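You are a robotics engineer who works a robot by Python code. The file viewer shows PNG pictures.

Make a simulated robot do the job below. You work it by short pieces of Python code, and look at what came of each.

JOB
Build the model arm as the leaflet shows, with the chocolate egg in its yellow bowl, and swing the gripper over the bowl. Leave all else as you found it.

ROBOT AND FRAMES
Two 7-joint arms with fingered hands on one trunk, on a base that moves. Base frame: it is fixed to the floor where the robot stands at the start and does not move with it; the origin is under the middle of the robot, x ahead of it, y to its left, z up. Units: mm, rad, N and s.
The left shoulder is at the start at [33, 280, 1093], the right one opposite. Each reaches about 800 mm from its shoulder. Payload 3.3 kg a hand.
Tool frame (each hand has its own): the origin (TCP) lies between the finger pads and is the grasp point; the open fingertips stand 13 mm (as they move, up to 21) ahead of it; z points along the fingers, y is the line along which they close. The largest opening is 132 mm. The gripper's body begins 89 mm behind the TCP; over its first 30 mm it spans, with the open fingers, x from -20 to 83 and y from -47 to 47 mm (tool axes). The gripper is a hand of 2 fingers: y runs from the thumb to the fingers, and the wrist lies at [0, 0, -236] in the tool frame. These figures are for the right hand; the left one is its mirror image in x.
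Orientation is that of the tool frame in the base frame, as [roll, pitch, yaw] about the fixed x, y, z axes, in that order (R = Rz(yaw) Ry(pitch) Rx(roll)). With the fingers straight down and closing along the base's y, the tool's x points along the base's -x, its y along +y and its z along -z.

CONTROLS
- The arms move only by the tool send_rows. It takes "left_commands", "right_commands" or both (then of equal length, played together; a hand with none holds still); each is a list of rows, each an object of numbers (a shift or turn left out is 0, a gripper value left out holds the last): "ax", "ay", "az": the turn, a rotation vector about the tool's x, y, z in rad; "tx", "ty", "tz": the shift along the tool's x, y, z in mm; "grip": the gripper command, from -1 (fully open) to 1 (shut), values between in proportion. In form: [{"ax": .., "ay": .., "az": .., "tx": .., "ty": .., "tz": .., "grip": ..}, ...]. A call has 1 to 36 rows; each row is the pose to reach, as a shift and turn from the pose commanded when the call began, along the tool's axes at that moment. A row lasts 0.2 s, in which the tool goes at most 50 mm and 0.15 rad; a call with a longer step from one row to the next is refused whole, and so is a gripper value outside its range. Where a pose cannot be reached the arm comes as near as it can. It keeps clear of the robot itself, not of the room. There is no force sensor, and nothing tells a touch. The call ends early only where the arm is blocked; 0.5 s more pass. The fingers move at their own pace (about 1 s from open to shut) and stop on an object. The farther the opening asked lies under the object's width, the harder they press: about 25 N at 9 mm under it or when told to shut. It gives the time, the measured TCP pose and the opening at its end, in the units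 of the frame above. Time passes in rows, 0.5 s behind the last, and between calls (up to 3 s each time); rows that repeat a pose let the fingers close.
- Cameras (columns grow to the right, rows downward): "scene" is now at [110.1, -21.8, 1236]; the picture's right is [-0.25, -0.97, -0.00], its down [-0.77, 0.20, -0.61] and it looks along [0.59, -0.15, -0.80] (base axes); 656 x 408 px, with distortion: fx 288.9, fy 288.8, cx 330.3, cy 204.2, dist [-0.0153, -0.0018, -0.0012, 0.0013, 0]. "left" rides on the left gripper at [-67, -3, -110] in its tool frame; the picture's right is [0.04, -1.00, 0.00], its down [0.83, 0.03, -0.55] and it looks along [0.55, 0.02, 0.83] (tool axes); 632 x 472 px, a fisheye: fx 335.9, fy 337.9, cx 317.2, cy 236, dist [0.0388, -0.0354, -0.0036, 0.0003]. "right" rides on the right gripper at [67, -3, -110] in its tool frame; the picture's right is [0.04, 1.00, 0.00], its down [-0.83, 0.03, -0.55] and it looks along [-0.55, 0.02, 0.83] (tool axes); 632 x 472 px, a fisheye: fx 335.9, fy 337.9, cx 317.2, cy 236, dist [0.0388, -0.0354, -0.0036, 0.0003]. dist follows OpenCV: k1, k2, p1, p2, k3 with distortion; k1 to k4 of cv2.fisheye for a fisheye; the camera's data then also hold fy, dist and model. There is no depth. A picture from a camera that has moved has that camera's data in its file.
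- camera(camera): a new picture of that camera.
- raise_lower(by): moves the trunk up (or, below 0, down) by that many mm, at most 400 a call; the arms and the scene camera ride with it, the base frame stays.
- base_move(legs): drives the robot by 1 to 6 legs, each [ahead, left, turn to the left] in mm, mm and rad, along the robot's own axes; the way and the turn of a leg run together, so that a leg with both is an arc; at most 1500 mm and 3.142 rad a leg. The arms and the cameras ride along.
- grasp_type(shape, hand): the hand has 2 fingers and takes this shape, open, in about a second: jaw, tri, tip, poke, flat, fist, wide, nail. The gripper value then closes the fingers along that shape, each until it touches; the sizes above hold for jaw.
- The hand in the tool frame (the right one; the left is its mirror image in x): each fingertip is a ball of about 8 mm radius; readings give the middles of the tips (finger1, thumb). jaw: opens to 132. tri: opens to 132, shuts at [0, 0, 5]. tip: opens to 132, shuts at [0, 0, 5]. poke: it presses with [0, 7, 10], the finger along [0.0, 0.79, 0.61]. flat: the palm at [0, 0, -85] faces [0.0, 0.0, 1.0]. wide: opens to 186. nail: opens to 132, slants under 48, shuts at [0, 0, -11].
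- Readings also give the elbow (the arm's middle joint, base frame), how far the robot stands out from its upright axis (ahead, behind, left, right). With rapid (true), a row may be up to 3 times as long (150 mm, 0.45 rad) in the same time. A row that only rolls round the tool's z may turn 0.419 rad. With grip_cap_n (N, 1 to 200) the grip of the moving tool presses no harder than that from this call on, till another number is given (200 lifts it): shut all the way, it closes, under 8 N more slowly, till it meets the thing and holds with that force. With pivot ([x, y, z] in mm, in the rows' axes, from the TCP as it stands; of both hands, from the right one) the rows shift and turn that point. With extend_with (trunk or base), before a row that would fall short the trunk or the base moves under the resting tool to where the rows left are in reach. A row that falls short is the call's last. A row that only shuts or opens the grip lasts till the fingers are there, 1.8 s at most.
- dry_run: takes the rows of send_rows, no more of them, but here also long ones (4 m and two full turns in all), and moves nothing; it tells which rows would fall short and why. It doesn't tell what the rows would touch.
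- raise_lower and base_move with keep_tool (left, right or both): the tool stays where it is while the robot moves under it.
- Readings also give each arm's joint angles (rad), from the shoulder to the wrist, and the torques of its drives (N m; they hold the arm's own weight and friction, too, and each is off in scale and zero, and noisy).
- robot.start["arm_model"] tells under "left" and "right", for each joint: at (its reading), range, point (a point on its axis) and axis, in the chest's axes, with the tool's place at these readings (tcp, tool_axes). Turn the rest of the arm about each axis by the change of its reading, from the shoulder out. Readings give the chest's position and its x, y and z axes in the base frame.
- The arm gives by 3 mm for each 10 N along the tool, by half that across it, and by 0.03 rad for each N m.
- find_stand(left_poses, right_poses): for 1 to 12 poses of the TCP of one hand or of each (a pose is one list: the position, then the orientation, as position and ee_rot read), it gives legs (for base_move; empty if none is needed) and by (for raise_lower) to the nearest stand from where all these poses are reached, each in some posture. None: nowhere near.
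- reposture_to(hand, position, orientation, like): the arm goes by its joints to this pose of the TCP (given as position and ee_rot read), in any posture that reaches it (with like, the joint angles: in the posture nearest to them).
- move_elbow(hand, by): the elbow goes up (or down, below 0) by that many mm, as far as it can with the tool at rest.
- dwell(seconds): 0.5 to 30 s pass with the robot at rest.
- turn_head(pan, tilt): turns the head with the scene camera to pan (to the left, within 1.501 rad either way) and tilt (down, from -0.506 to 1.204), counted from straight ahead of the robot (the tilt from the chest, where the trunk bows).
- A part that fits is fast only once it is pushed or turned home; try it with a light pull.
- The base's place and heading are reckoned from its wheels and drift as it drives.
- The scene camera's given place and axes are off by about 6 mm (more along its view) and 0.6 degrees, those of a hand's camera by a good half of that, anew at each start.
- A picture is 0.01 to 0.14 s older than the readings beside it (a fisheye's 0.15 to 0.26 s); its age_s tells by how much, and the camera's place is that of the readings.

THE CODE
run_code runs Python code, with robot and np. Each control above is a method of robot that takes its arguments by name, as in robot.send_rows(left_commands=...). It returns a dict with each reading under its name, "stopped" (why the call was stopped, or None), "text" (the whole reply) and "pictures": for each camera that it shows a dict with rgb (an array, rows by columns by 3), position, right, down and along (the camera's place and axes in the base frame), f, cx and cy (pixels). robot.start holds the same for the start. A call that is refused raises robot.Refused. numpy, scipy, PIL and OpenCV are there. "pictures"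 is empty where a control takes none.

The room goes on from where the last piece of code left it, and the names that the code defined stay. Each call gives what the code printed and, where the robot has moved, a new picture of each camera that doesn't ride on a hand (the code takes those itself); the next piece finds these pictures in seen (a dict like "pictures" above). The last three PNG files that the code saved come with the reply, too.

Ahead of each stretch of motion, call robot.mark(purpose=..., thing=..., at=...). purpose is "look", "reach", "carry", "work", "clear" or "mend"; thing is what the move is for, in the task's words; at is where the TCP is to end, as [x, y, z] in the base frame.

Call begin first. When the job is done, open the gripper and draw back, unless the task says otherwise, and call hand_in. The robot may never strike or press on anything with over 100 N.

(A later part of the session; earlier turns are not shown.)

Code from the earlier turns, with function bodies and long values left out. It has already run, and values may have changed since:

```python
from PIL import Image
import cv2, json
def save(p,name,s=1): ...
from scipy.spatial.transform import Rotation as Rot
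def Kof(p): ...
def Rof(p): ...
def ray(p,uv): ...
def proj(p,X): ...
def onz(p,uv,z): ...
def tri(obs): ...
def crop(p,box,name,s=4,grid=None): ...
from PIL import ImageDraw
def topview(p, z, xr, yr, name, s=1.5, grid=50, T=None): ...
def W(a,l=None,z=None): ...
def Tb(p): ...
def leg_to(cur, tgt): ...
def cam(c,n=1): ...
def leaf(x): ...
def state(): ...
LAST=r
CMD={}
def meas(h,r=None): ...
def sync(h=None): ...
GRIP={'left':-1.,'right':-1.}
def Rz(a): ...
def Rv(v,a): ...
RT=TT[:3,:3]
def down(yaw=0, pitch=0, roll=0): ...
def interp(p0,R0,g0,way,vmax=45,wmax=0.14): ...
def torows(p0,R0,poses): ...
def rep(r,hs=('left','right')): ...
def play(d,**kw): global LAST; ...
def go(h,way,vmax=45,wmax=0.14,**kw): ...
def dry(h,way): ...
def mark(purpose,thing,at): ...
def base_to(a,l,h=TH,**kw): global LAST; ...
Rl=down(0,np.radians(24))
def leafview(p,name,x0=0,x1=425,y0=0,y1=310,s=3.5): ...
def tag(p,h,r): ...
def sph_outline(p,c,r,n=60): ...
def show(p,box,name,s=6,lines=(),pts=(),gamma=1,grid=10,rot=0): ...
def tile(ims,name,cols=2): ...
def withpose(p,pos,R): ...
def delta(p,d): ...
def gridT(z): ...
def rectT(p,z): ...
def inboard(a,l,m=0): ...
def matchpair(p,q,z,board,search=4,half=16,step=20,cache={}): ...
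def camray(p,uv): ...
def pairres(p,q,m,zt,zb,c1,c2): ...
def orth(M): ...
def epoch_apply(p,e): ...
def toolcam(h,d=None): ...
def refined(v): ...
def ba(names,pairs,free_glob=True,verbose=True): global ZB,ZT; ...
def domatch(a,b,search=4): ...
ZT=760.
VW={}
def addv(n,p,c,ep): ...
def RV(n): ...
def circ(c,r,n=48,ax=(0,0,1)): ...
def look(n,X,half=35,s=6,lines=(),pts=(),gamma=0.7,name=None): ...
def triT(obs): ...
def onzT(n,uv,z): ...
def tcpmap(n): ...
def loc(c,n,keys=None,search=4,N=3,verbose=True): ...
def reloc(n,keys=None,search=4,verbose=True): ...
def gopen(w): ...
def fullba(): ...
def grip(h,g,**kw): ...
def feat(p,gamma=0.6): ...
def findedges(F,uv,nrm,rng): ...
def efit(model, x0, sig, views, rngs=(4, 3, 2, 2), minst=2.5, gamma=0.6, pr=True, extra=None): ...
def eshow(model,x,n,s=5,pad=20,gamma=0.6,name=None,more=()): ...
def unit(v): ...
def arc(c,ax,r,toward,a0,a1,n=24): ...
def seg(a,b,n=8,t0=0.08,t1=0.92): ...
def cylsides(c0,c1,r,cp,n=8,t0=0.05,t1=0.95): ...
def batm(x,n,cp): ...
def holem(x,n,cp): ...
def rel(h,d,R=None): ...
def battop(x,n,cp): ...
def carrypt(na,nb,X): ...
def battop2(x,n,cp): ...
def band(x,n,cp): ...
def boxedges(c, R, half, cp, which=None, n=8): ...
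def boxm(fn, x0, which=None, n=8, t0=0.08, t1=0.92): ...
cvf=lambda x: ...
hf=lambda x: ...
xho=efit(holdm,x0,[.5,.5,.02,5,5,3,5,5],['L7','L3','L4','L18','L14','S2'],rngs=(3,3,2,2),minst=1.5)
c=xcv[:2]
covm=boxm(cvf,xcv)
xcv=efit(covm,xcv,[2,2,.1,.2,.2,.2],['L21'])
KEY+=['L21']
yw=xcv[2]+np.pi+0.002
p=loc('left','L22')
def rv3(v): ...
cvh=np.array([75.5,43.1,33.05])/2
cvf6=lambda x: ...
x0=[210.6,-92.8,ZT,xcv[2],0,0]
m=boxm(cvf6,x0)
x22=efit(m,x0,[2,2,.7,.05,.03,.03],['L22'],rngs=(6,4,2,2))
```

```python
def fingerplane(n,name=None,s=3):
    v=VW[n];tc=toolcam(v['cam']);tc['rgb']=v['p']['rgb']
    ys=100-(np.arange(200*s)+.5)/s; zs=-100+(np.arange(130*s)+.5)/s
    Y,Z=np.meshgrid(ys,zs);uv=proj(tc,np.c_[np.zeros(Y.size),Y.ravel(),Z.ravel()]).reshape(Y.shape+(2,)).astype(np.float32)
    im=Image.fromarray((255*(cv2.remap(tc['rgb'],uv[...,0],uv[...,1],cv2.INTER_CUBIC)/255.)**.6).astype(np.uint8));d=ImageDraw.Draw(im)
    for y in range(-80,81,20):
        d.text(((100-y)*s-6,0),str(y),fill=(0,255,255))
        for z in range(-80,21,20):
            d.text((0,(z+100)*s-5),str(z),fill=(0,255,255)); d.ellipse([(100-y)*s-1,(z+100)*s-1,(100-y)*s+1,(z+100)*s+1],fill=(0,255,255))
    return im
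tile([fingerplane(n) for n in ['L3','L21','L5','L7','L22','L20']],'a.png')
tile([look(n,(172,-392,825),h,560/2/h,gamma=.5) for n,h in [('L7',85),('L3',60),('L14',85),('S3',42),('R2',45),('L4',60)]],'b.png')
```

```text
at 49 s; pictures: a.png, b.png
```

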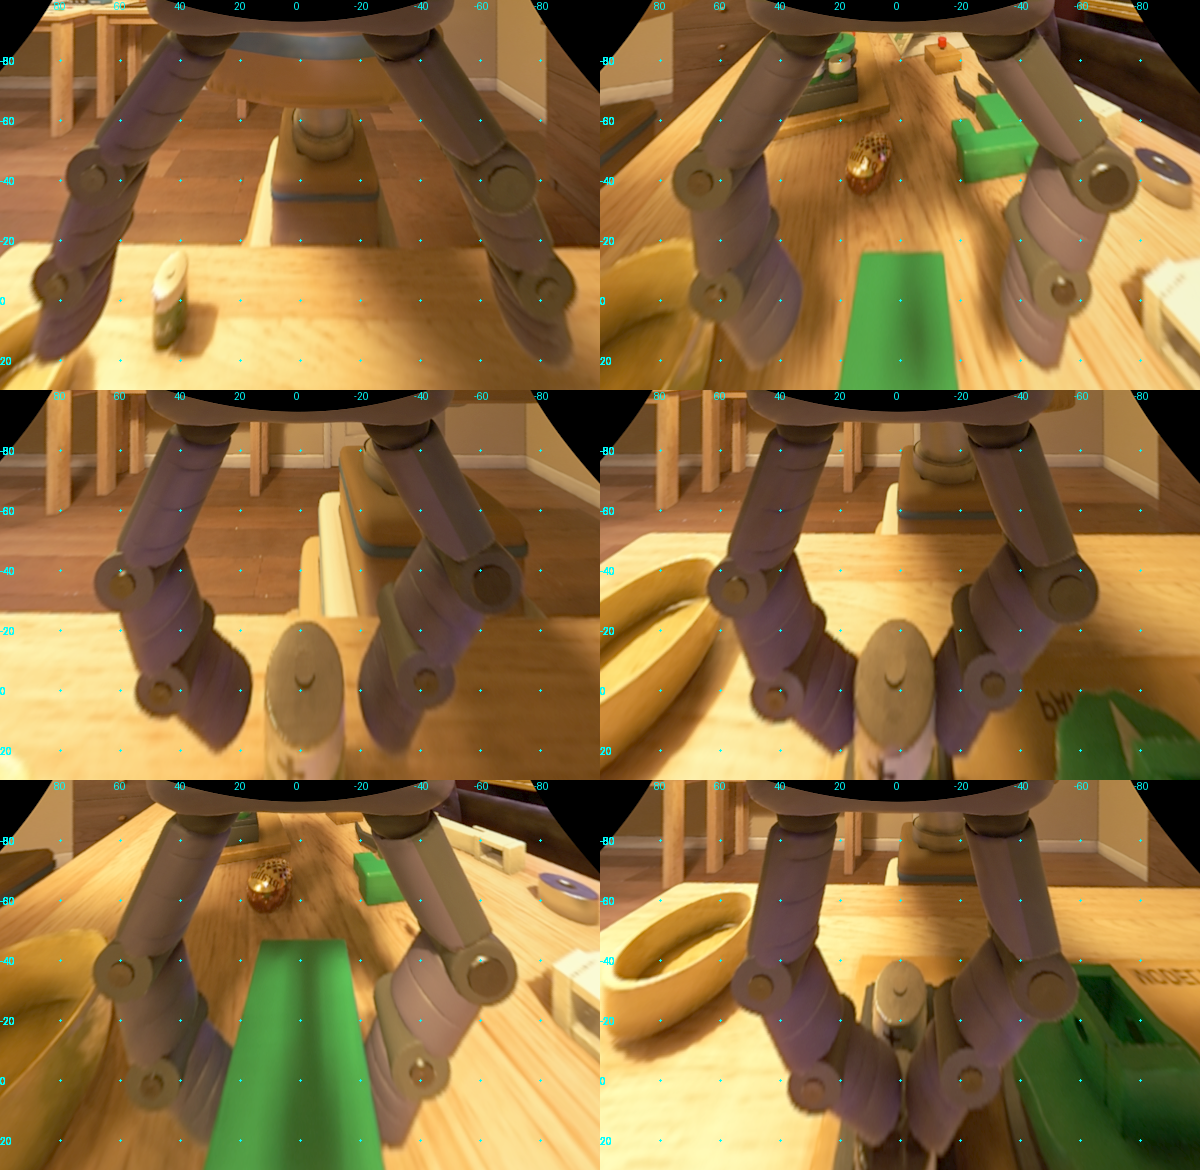

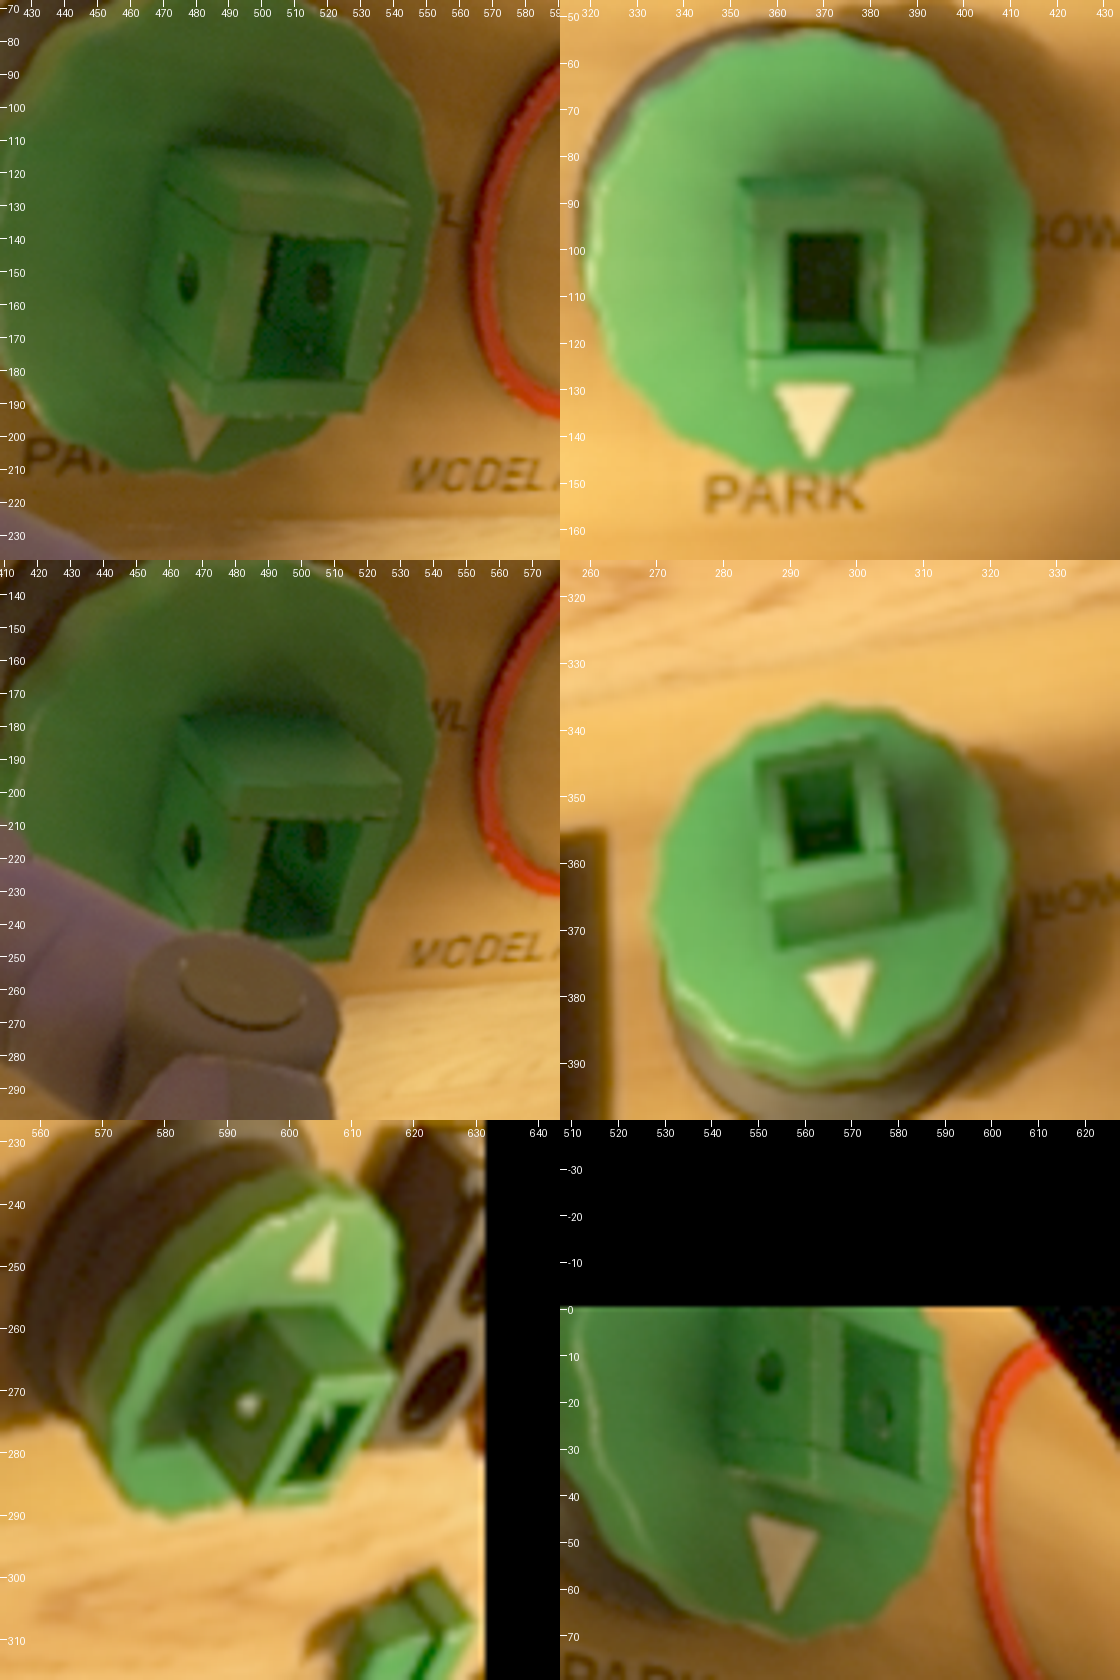

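```python
print(triT([('L7',(507.5,162)),('L3',(372.5,109)),('S3',(295,352.5)),('R2',(605,278.5))]))
print(triT([('L7',(478,153)),('L14',(467,217)),('L4',(552.5,13.5))]))
print(triT([('L7',(481,207)),('L3',(367.5,144.5)),('S3',(299,386)),('R2',(607.5,242)),('L4',(554,65))]))
def objT(pos,R):
    T=np.eye(4);T[:3,:3]=RT@R;T[:3,3]=W(pos);return T
def tcpT(n):
    t,R=tcpmap(n);T=np.eye(4);T[:3,:3]=R;T[:3,3]=t;return T
def inhand(n,pos,R): return np.linalg.inv(tcpT(n))@objT(pos,R)
def tcpfor(G,pos,R):
    T=objT(pos,R)@np.linalg.inv(G); return T[:3,3],T[:3,:3]
def objin(n,G):
    T=tcpT(n)@G; return Tb(T[:3,3]),RT.T@T[:3,:3]
G=inhand('L22',x22[:3],rv3([x22[4],x22[5],0])@Rz(x22[3]))
HC=np.array([172.0,-298.9]);Rg=Rz(-np.pi+0.005)
ph,Rh=tcpfor(G,[*HC,832],Rg); print(Tb(ph),Rot.from_matrix(Rh@down(0).T).as_rotvec())
mark('carry','battery cover',ph-[0,0,34])
go('left',[(W(210,-95,822),down(yw-0.03),1,18),(W(200,-160,868),down(yw*0.62),1),(W(178,-270,870),down(yw*0.1),1),(ph+[0,0,7],Rh,1,25),(ph,Rh,1,10)])
p=loc('left','L23'); save(p,'a.png',2)
def fitcover(n,G):
    pos,R=objin(n,G); yz=np.arctan2(R[1,0],R[0,0]); tv=Rot.from_matrix(R@Rz(yz).T).as_rotvec()
    x0=[*pos,yz,tv[0],tv[1]]; m=boxm(cvf6,x0); print('pred',np.round(x0,3).tolist())
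    x=efit(m,x0,[1,1,.7,.02,.02,.02],[n],rngs=(4,3,2,2)); return x,m
x23,m=fitcover('L23',G)
eshow(m,x23,'L23',4,30,name='b.png');
```

```text
(array([ 172.5 , -388.45,  836.56]), [4.1, 1.0, 0.7, 0.3])
(array([ 172.26, -375.31,  827.38]), [0.5, 0.1, 0.3])
(array([ 136.46, -389.44,  814.27]), [1.4, 0.7, 0.1, 0.4, 0.4])
[ 170.34 -299.19  854.79] [0.   0.01 0.  ]
stopped: None t 53.8
left pos(T) [ 170.19 -298.25  854.9 ] err(T) [-0.15  0.94  0.11] roterr [-0.002, 0.006, -0.001] open 38.6 q [2.189, 0.012, -2.016, 1.787, -1.031, 0.466, -1.368]
L23 matches {'L3': 10, 'L4': 7, 'Rr': 11, 'L2': 21, 'R2': 9, 'S2': 14, 'L12': 4, 'L7': 44, 'L21': 8} d [ 2.6   0.33 -0.05] [-0.0014, -0.0015, 0.0022]
  tcp map [ 169.53 -300.25  855.16] minus cmd [-0.8  -1.06  0.38] rot [-0.0006, 0.0038, -0.0023]
pred [171.112, -299.975, 832.369, -3.139, -0.001, 0.004]
fit [171.615, -300.005, 833.192, -3.142, -0.007, -0.014] +- [0.133, 0.213, 0.203, 0.004, 0.008, 0.004] rms 0.52 used 55/56
at 54 s; pictures: scene, a.png, b.png
```

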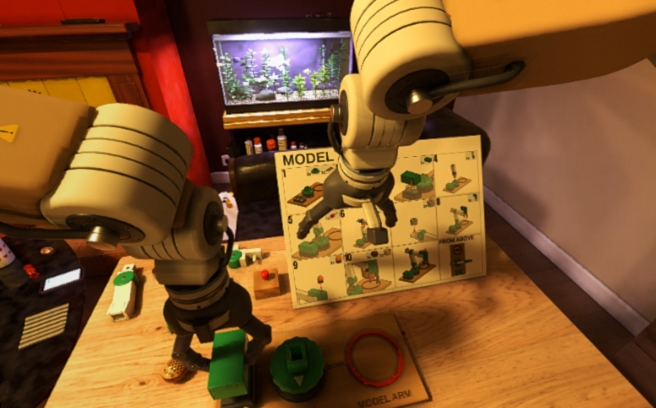

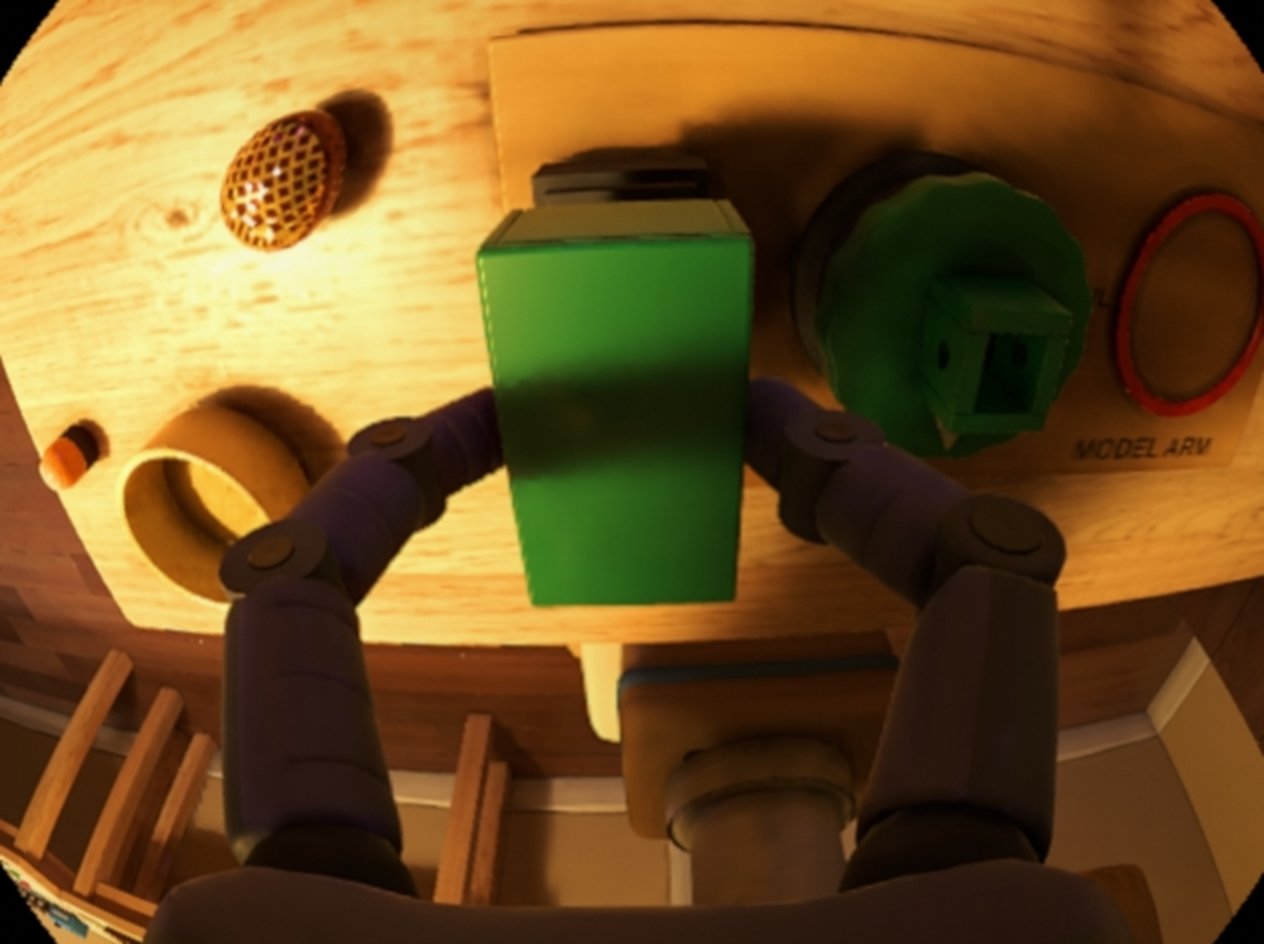

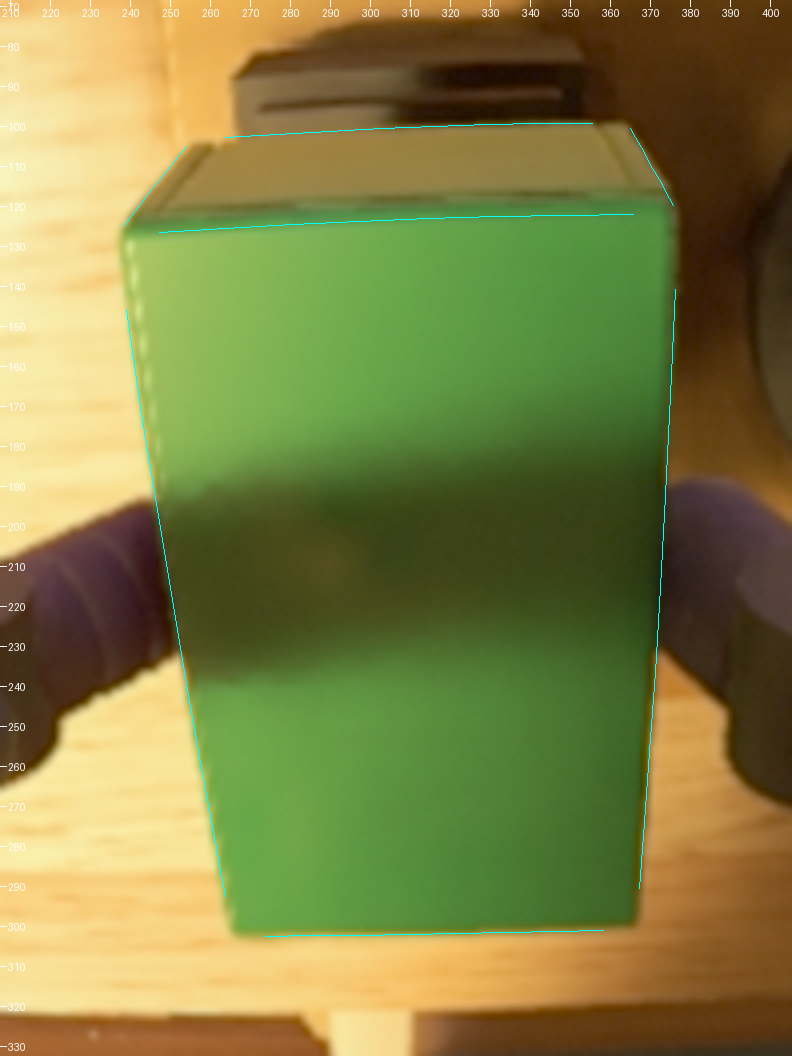

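```python
go('left',[rel('left',[0.6,1.1,-5])+(1,6),rel('left',[0.6,1.1,-26])+(1,7)])
p=loc('left','L24')
x24,m=fitcover('L24',G)
hm=boxm(hf,xho,lambda b,k,s,n:k==1 and s[2]>0 and s[0]>0 and b==0)
eshow(m,x24,'L24',4,30,name='b.png',more=hm(xho,'L24',Tb(p['position'])));
```

```text
stopped: None t 55.0
left pos(T) [ 170.5  -297.81  827.3 ] err(T) [-0.44  0.28 -1.49] roterr [-0.002, 0.005, 0.001] open 38.6 q [2.126, 0.002, -2.049, 1.782, -1.011, 0.4, -1.37]
L24 matches {'L3': 12, 'L4': 8, 'Rr': 8, 'L2': 23, 'R2': 8, 'S2': 11, 'L12': 3, 'L7': 36, 'L21': 6} d [-0.07  1.62 -1.35] [-0.0004, -0.0007, 0.002]
  tcp map [ 170.77 -297.97  829.5 ] minus cmd [-0.17  0.12  0.72] rot [-0.0009, 0.0057, -0.0012]
pred [172.304, -297.701, 806.706, -3.138, -0.001, 0.006]
fit [172.533, -297.81, 807.099, -3.142, -0.008, 0.013] +- [0.126, 0.204, 0.201, 0.004, 0.007, 0.004] rms 0.43 used 55/56
at 55 s; pictures: scene, b.png
```

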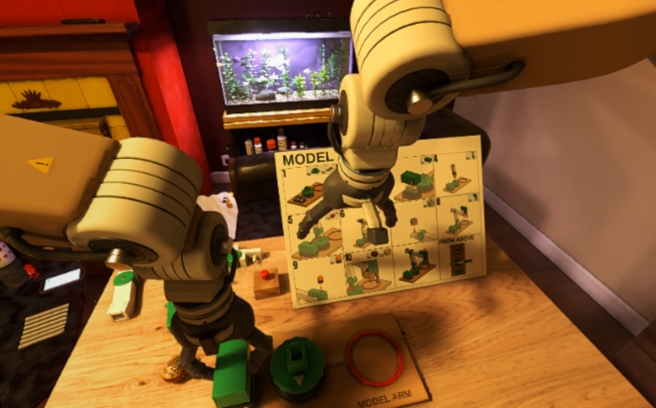

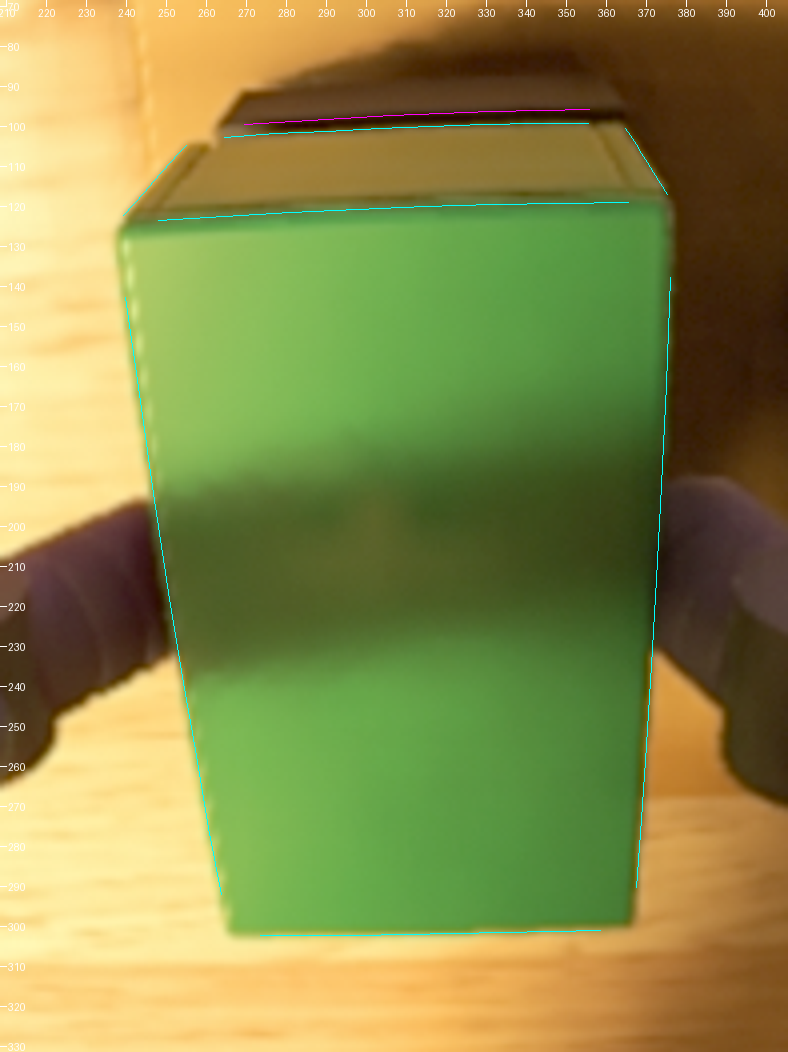

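```python
mark('work','battery cover',CMD['left'][0]-[0,0,10])
go('left',[rel('left',[-0.3,-0.9,-1])+(1,2),rel('left',[-0.3,-0.9,-9])+(1,2)]); print(LAST['left_joint torques'])
p=loc('left','L25')
x25,m=fitcover('L25',G)
eshow(m,x25,'L25',4,30,name='b.png',more=hm(xho,'L25',Tb(p['position'])));
```

```text
stopped: None t 56.3
left pos(T) [ 171.01 -297.83  822.1 ] err(T) [0.37 1.16 2.31] roterr [-0.002, 0.005, 0.001] open 38.6 q [2.11, -0.005, -2.056, 1.777, -1.005, 0.384, -1.37]
[10.99, 1.9, 3.37, -2.86, -0.43, -0.21, 0.11]
L25 matches {'L3': 15, 'L4': 11, 'Rr': 10, 'L2': 24, 'R2': 7, 'S2': 10, 'L12': 6, 'L7': 36, 'L21': 5} d [ 0.88  0.73 -0.46] [-0.0011, -0.0014, 0.0007]
  tcp map [ 170.85 -298.94  821.88] minus cmd [0.21 0.05 2.09] rot [-0.0017, 0.0031, -0.0009]
pred [172.444, -298.692, 799.084, -3.138, -0.002, 0.003]
fit [172.635, -298.746, 799.53, -3.145, -0.005, 0.007] +- [0.122, 0.199, 0.206, 0.004, 0.007, 0.004] rms 0.49 used 55/56
at 56 s; pictures: scene, b.png
```

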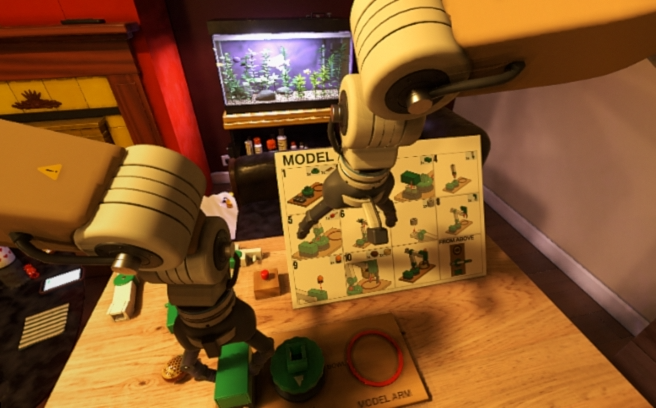

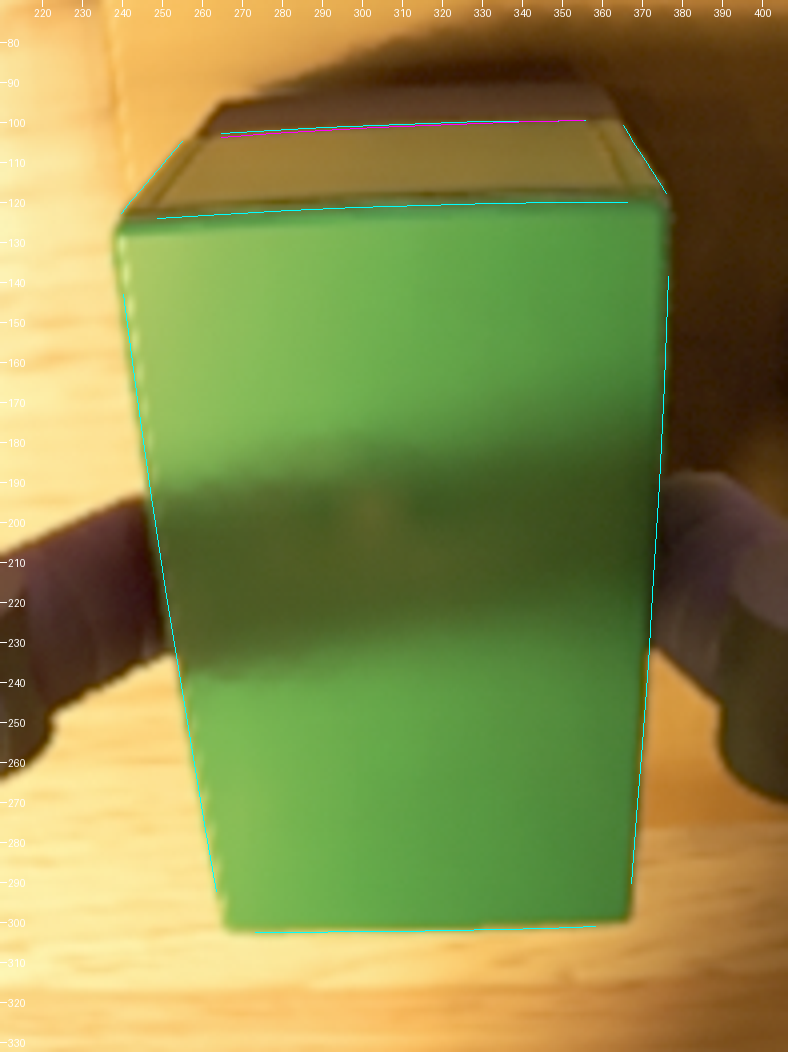

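```python
go('left',[rel('left',[0,0,-6.5])+(1,2)]); print(LAST['left_joint torques'])
p=loc('left','L26'); x26,m=fitcover('L26',G)
go('left',[rel('left',[0,0,10.5])+(1,3)]); print(LAST['left_joint torques'])
p=loc('left','L27'); x27,m=fitcover('L27',G)
tile([show(RV(n),(220,70,400,320),None,3,gamma=0.55) for n in ['L25','L26','L27']],'a.png',3)
```

```text
stopped: None t 57.3
left pos(T) [ 171.67 -298.5   820.  ] err(T) [1.03 0.49 6.71] roterr [-0.003, 0.004, 0.001] open 39.7 q [2.103, -0.005, -2.059, 1.773, -1.002, 0.377, -1.374]
[6.82, 1.6, -0.45, -1.69, -0.76, -0.64, 0.05]
L26 matches {'L3': 14, 'L4': 12, 'Rr': 11, 'L2': 24, 'R2': 8, 'S2': 11, 'L12': 4, 'L7': 31, 'L21': 5} d [ 0.29 -0.62  0.47] [0.001, -0.0001, 0.0008]
  tcp map [ 170.53 -299.5   819.61] minus cmd [-0.11 -0.51  6.33] rot [-0.0027, 0.0011, -0.0014]
pred [172.166, -299.277, 796.823, -3.138, -0.003, 0.001]
fit [172.392, -299.329, 798.469, -3.143, 0.0, -0.006] +- [0.128, 0.204, 0.208, 0.004, 0.007, 0.004] rms 0.60 used 54/56
stopped: None t 58.3
left pos(T) [ 171.14 -298.58  821.1 ] err(T) [ 0.5   0.41 -2.69] roterr [-0.001, 0.006, 0.0] open 39.2 q [2.126, -0.007, -2.07, 1.785, -0.983, 0.393, -1.36]
[13.12, 2.68, 4.42, -2.91, -0.82, 0.2, 0.05]
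L27 matches {'L3': 13, 'L4': 11, 'Rr': 10, 'L2': 23, 'R2': 8, 'S2': 10, 'L12': 5, 'L7': 33, 'L21': 5} d [ 0.53 -0.39  0.19] [0.0005, -0.0009, 0.0013]
  tcp map [ 170.4  -298.89  820.9 ] minus cmd [-0.23  0.1  -2.89] rot [-0.0026, 0.0044, -0.0026]
pred [171.967, -298.667, 798.107, -3.139, -0.003, 0.004]
fit [172.462, -299.385, 798.61, -3.138, -0.003, -0.007] +- [0.129, 0.196, 0.203, 0.004, 0.007, 0.004] rms 0.54 used 55/56
at 58 s; pictures: scene, a.png
```

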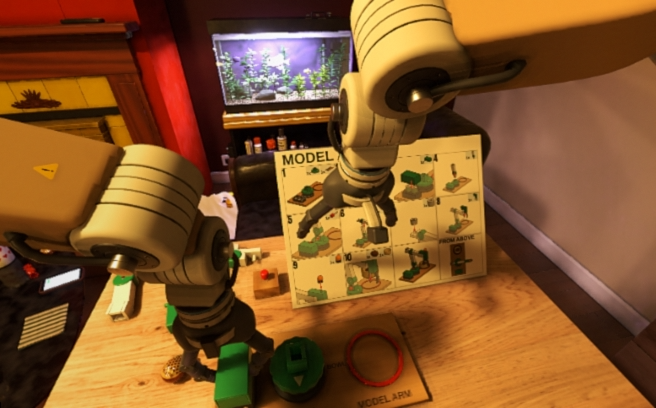

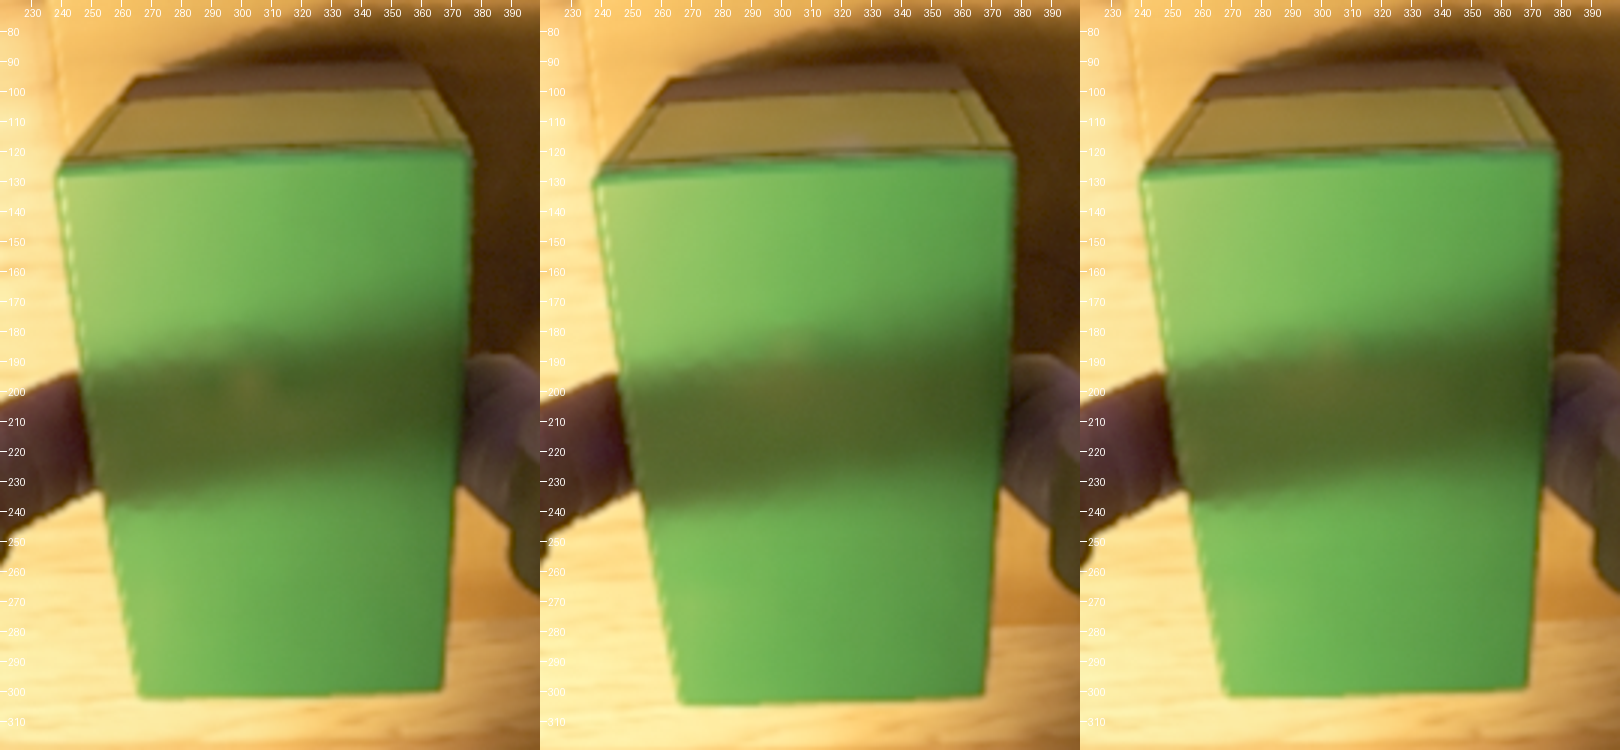

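```python
Sx=loc('scene','S5',keys=['S3','L3','Rr','L21'])
tile([look(n,(400,-50,778),h,680/2/h,gamma=.9) for n,h in [('L21',80),('Rr',45),('S1',50),('S5',42)]],'a.png')
look('L12',(350,-55,778),70,5,gamma=1.2,name='b.png');
```

```text
S5 matches {'S3': 146, 'L3': 42, 'Rr': 12, 'L21': 23} d [ 0.84 -0.15  0.08] [0.0006, 0.0002, 0.0005]
at 58 s; pictures: a.png, b.png
```

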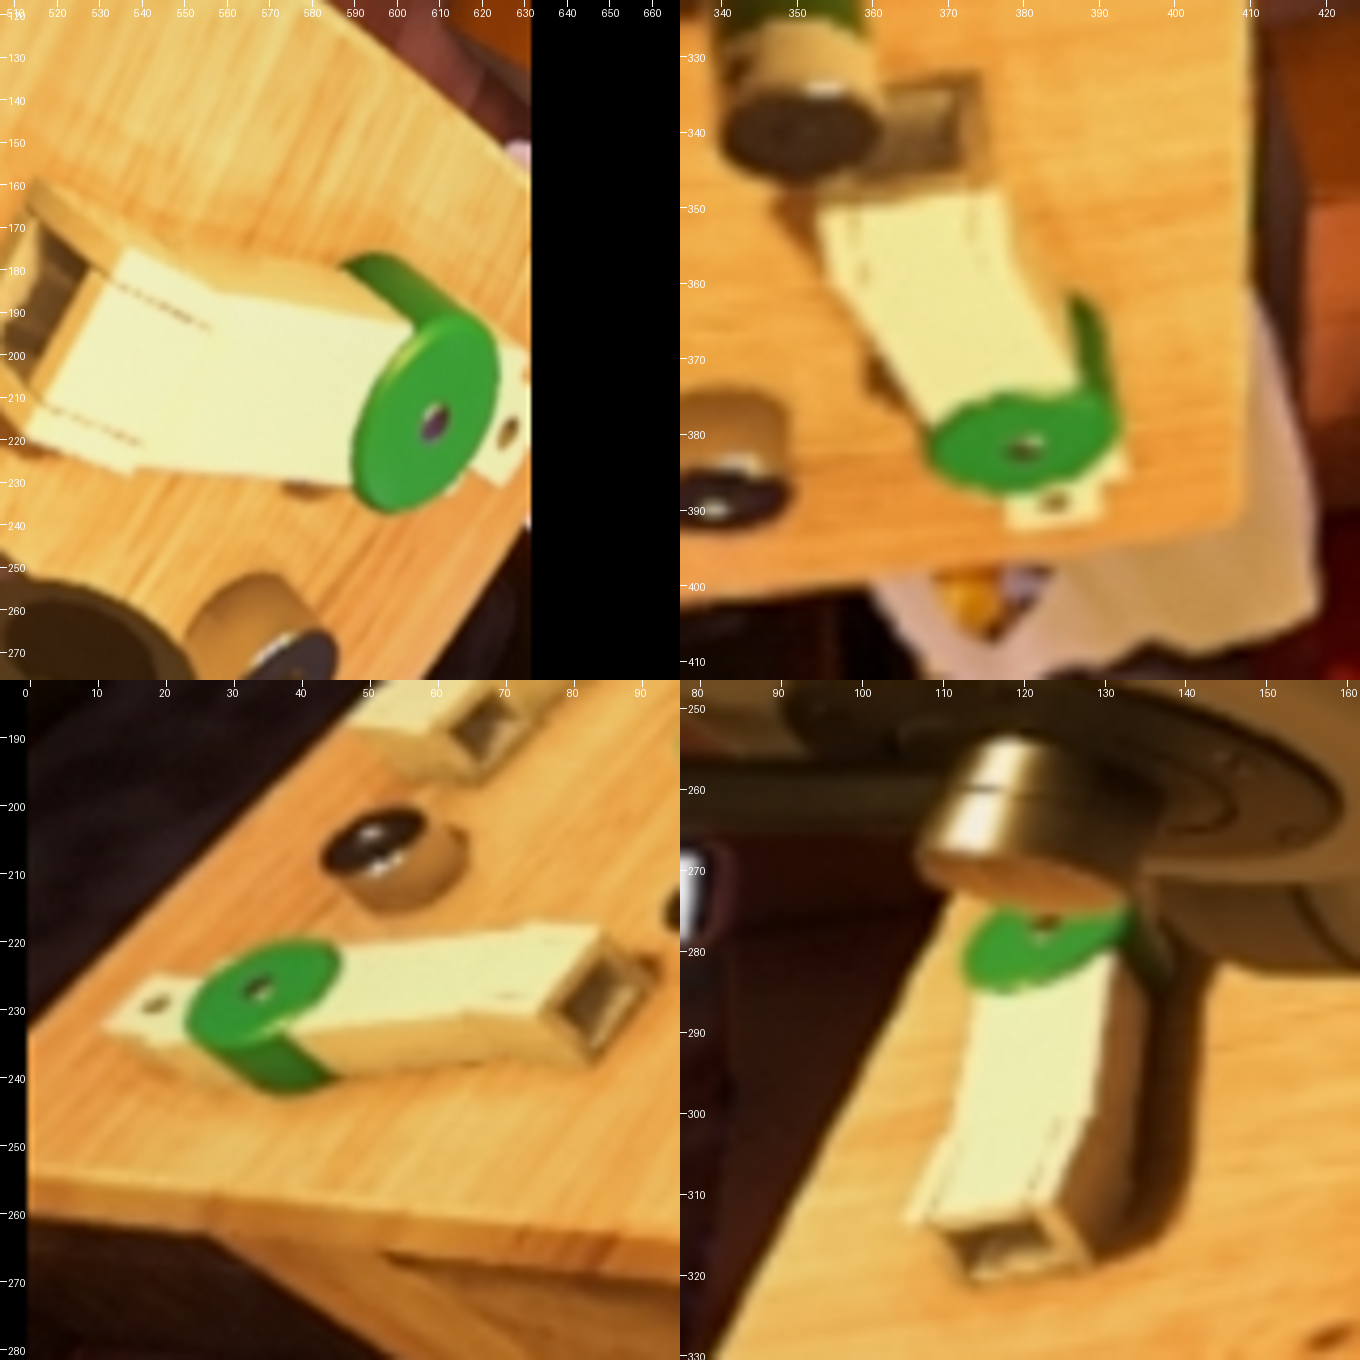

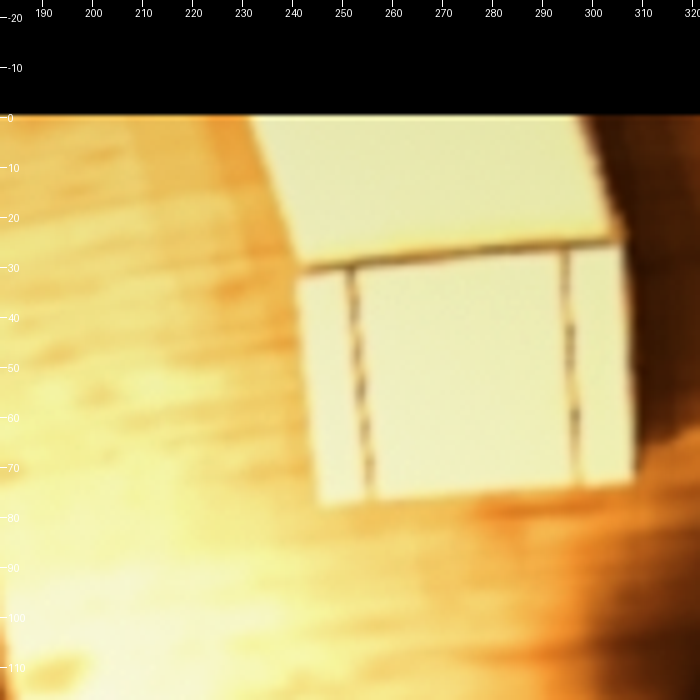

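```python
hub,e=triT([('L21',(609,216)),('Rr',(380,382)),('S1',(33.5,226.5))]);print(hub,e)
th,e=triT([('L21',(626,218.5)),('Rr',(384,389)),('S1',(18.5,229.3))]);print(th,e)
c1,e=triT([('L12',(245.5,77.5)),('L21',(537,174)),('S1',(75.5,231))]);print(c1,e)
c2,e=triT([('L12',(308,72.5)),('L21',(512.5,220)),('S1',(84,218))]);print(c2,e)
print([onzT('L12',u,c1[2]) for u in [(241.5,31),(306,25),(231,0),(297,0)]])
print([onzT('L21',u,c1[2]) for u in [(558,185),(604,193),(538,225),(590,231)]])
```

```text
[419.89 -52.51 790.78] [0.6, 0.2, 0.1]
[454.69 -47.23 783.85] [0.2, 0.1, 0.1]
[334.31 -52.49 787.96] [1.4, 2.2, 1.4]
[335.04 -83.78 789.66] [0.7, 0.6, 0.3]
[array([358.68, -52.01, 787.96]), array([358.95, -83.51, 787.96]), array([375.38, -47.97, 787.96]), array([371.87, -79.8 , 787.96])]
[array([356.36, -51.83, 787.96]), array([403.25, -40.15, 787.96]), array([359.1 , -81.39, 787.96]), array([412.35, -69.69, 787.96])]
at 58 s; pictures: none, as the robot has not moved
```

```python
def frame(z,y):
    z=unit(z);y=np.array(y,float);y=unit(y-z*(y@z));return RT@np.array([np.cross(y,z),y,z]).T
ba_=np.radians(13.5);tl=np.radians(45)
bd=np.array([np.cos(ba_),np.sin(ba_),0]);bn=np.array([-np.sin(ba_),np.cos(ba_),0])
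zt=bd*np.sin(tl)+np.array([0,0,-np.cos(tl)])
Rp=frame(zt,bn);gp=np.array([385,-61,775.5])-zt*4
# part frame lying: X=+l, Y=-z, Z=-a ; upright: X=-a, Y=-l, Z=+z
Rlie=np.array([[0,1,0],[0,0,-1],[-1,0,0.]]).T; Rup=np.array([[-1,0,0],[0,-1,0],[0,0,1.]]).T
Tt=np.eye(4);Tt[:3,:3]=Rp;Tt[:3,3]=W(gp)
G0=np.linalg.inv(Tt)@objT([454.7,-48,775.5],Rlie)
pf,Rf=tcpfor(G0,[172.3,-389,827.4],Rup); print(Tb(pf),RT.T@Rf)
def slerpR(A,B,t): return A@Rot.from_rotvec(Rot.from_matrix(A.T@B).as_rotvec()*t).as_matrix()
dry('left',[(W(172,-299,870),down(0)),(W(gp-zt*55),Rp),(W(gp),Rp),(W(gp+[-20,0,100]),Rp),(W(280,-230,950),slerpR(Rp,Rf,.5)),(pf+[0,0,40],Rf),(pf,Rf)])
```

```text
[ 185.96 -386.17  899.85] [[ 0.17 -0.97 -0.17]
 [-0.71 -0.   -0.71]
 [ 0.69  0.23 -0.69]]
every row is in reach
left fingertips at the last pose, as now bent (base frame): [[536.0, -610.0, 902.0], [587.0, -597.0, 890.0]]
at 58 s; pictures: scene
```

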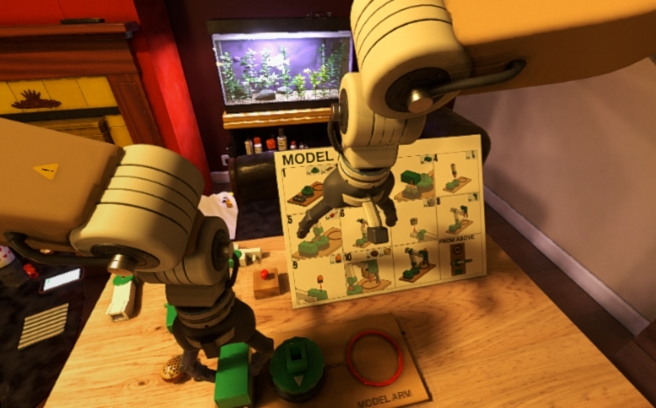

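```python
Rpark=frame([0,.5,-.866],[-1,0,0]); ppark=W(160,-580,935)
dry('right',[(W(250,-520,950),slerpR(Rl,Rpark,.2)),(ppark,Rpark)])
mark('clear','battery cover',W(172,-299,865))
go('left',[rel('left',[0,0,-2.5])+(gopen(56),5),rel('left',[0,0,-2.5])+(gopen(56),5),rel('left',[0,0,-2.5])+(gopen(56),5)])
mark('reach','upper arm',W(gp))
wl=interp(*CMD['left'],GRIP['left'],[(W(172,-298,860),down(0),gopen(58),20),(W(215,-235,885),slerpR(down(0),Rp,.25),gopen(60),40),(W(310,-100,870),slerpR(down(0),Rp,.8),gopen(60),42),(W(gp-zt*55),Rp,gopen(60),28)])
wr=interp(*CMD['right'],-1,[(W(250,-520,950),slerpR(Rl,Rpark,.2),-1,30),(ppark,Rpark,-1,30)])
play({'left':wl,'right':wr})
p=loc('left','L28'); save(p,'a.png',2)
q=loc('right','R3'); save(q,'b.png',2)
```

```text
every row is in reach
right fingertips at the last pose, as now bent (base frame): [[509.0, -810.0, 932.0], [653.0, -776.0, 931.0]]
stopped: None t 59.3
left pos(T) [ 171.94 -296.92  820.9 ] err(T) [ 1.3   2.07 -0.39] roterr [-0.002, 0.004, 0.001] open 56.2 q [2.124, -0.007, -2.072, 1.784, -0.984, 0.391, -1.361]
stopped: None t 62.8
left pos(T) [344.15 -69.8  816.8 ] err(T) [-0.28  0.94 -0.42] roterr [-0.003, 0.001, 0.002] open 59.6 q [1.927, 0.592, -2.187, 1.972, -1.049, -0.731, -1.59]
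right pos(T) [ 161.6  -580.12  935.5 ] err(T) [ 1.6  -0.12  0.5 ] roterr [-0.001, 0.007, 0.006] open 132.1 q [2.332, 0.977, -2.032, 2.129, -0.937, 0.579, -0.232]
L28 matches {'Rr': 8, 'S3': 11, 'RB': 16, 'L12': 10, 'L21': 14} d [ 0.32 -0.84  0.57] [-0.0014, 0.0028, 0.0008]
  tcp map [345.85 -69.75 816.58] minus cmd [ 1.42  0.99 -0.63] rot [-0.0049, 0.0002, -0.0011]
R3 matches {'L3': 30, 'L4': 21, 'Rr': 21, 'L2': 45, 'R2': 26, 'S3': 15, 'S2': 35, 'RB': 6, 'L12': 3, 'L7': 18, 'L21': 8} d [0.24 0.17 0.97] [0.0007, 0.0006, -0.0008]
  tcp map [ 160.99 -579.61  935.6 ] minus cmd [0.99 0.39 0.6 ] rot [0.0016, 0.0066, 0.0059]
at 63 s; pictures: scene, a.png, b.png
```

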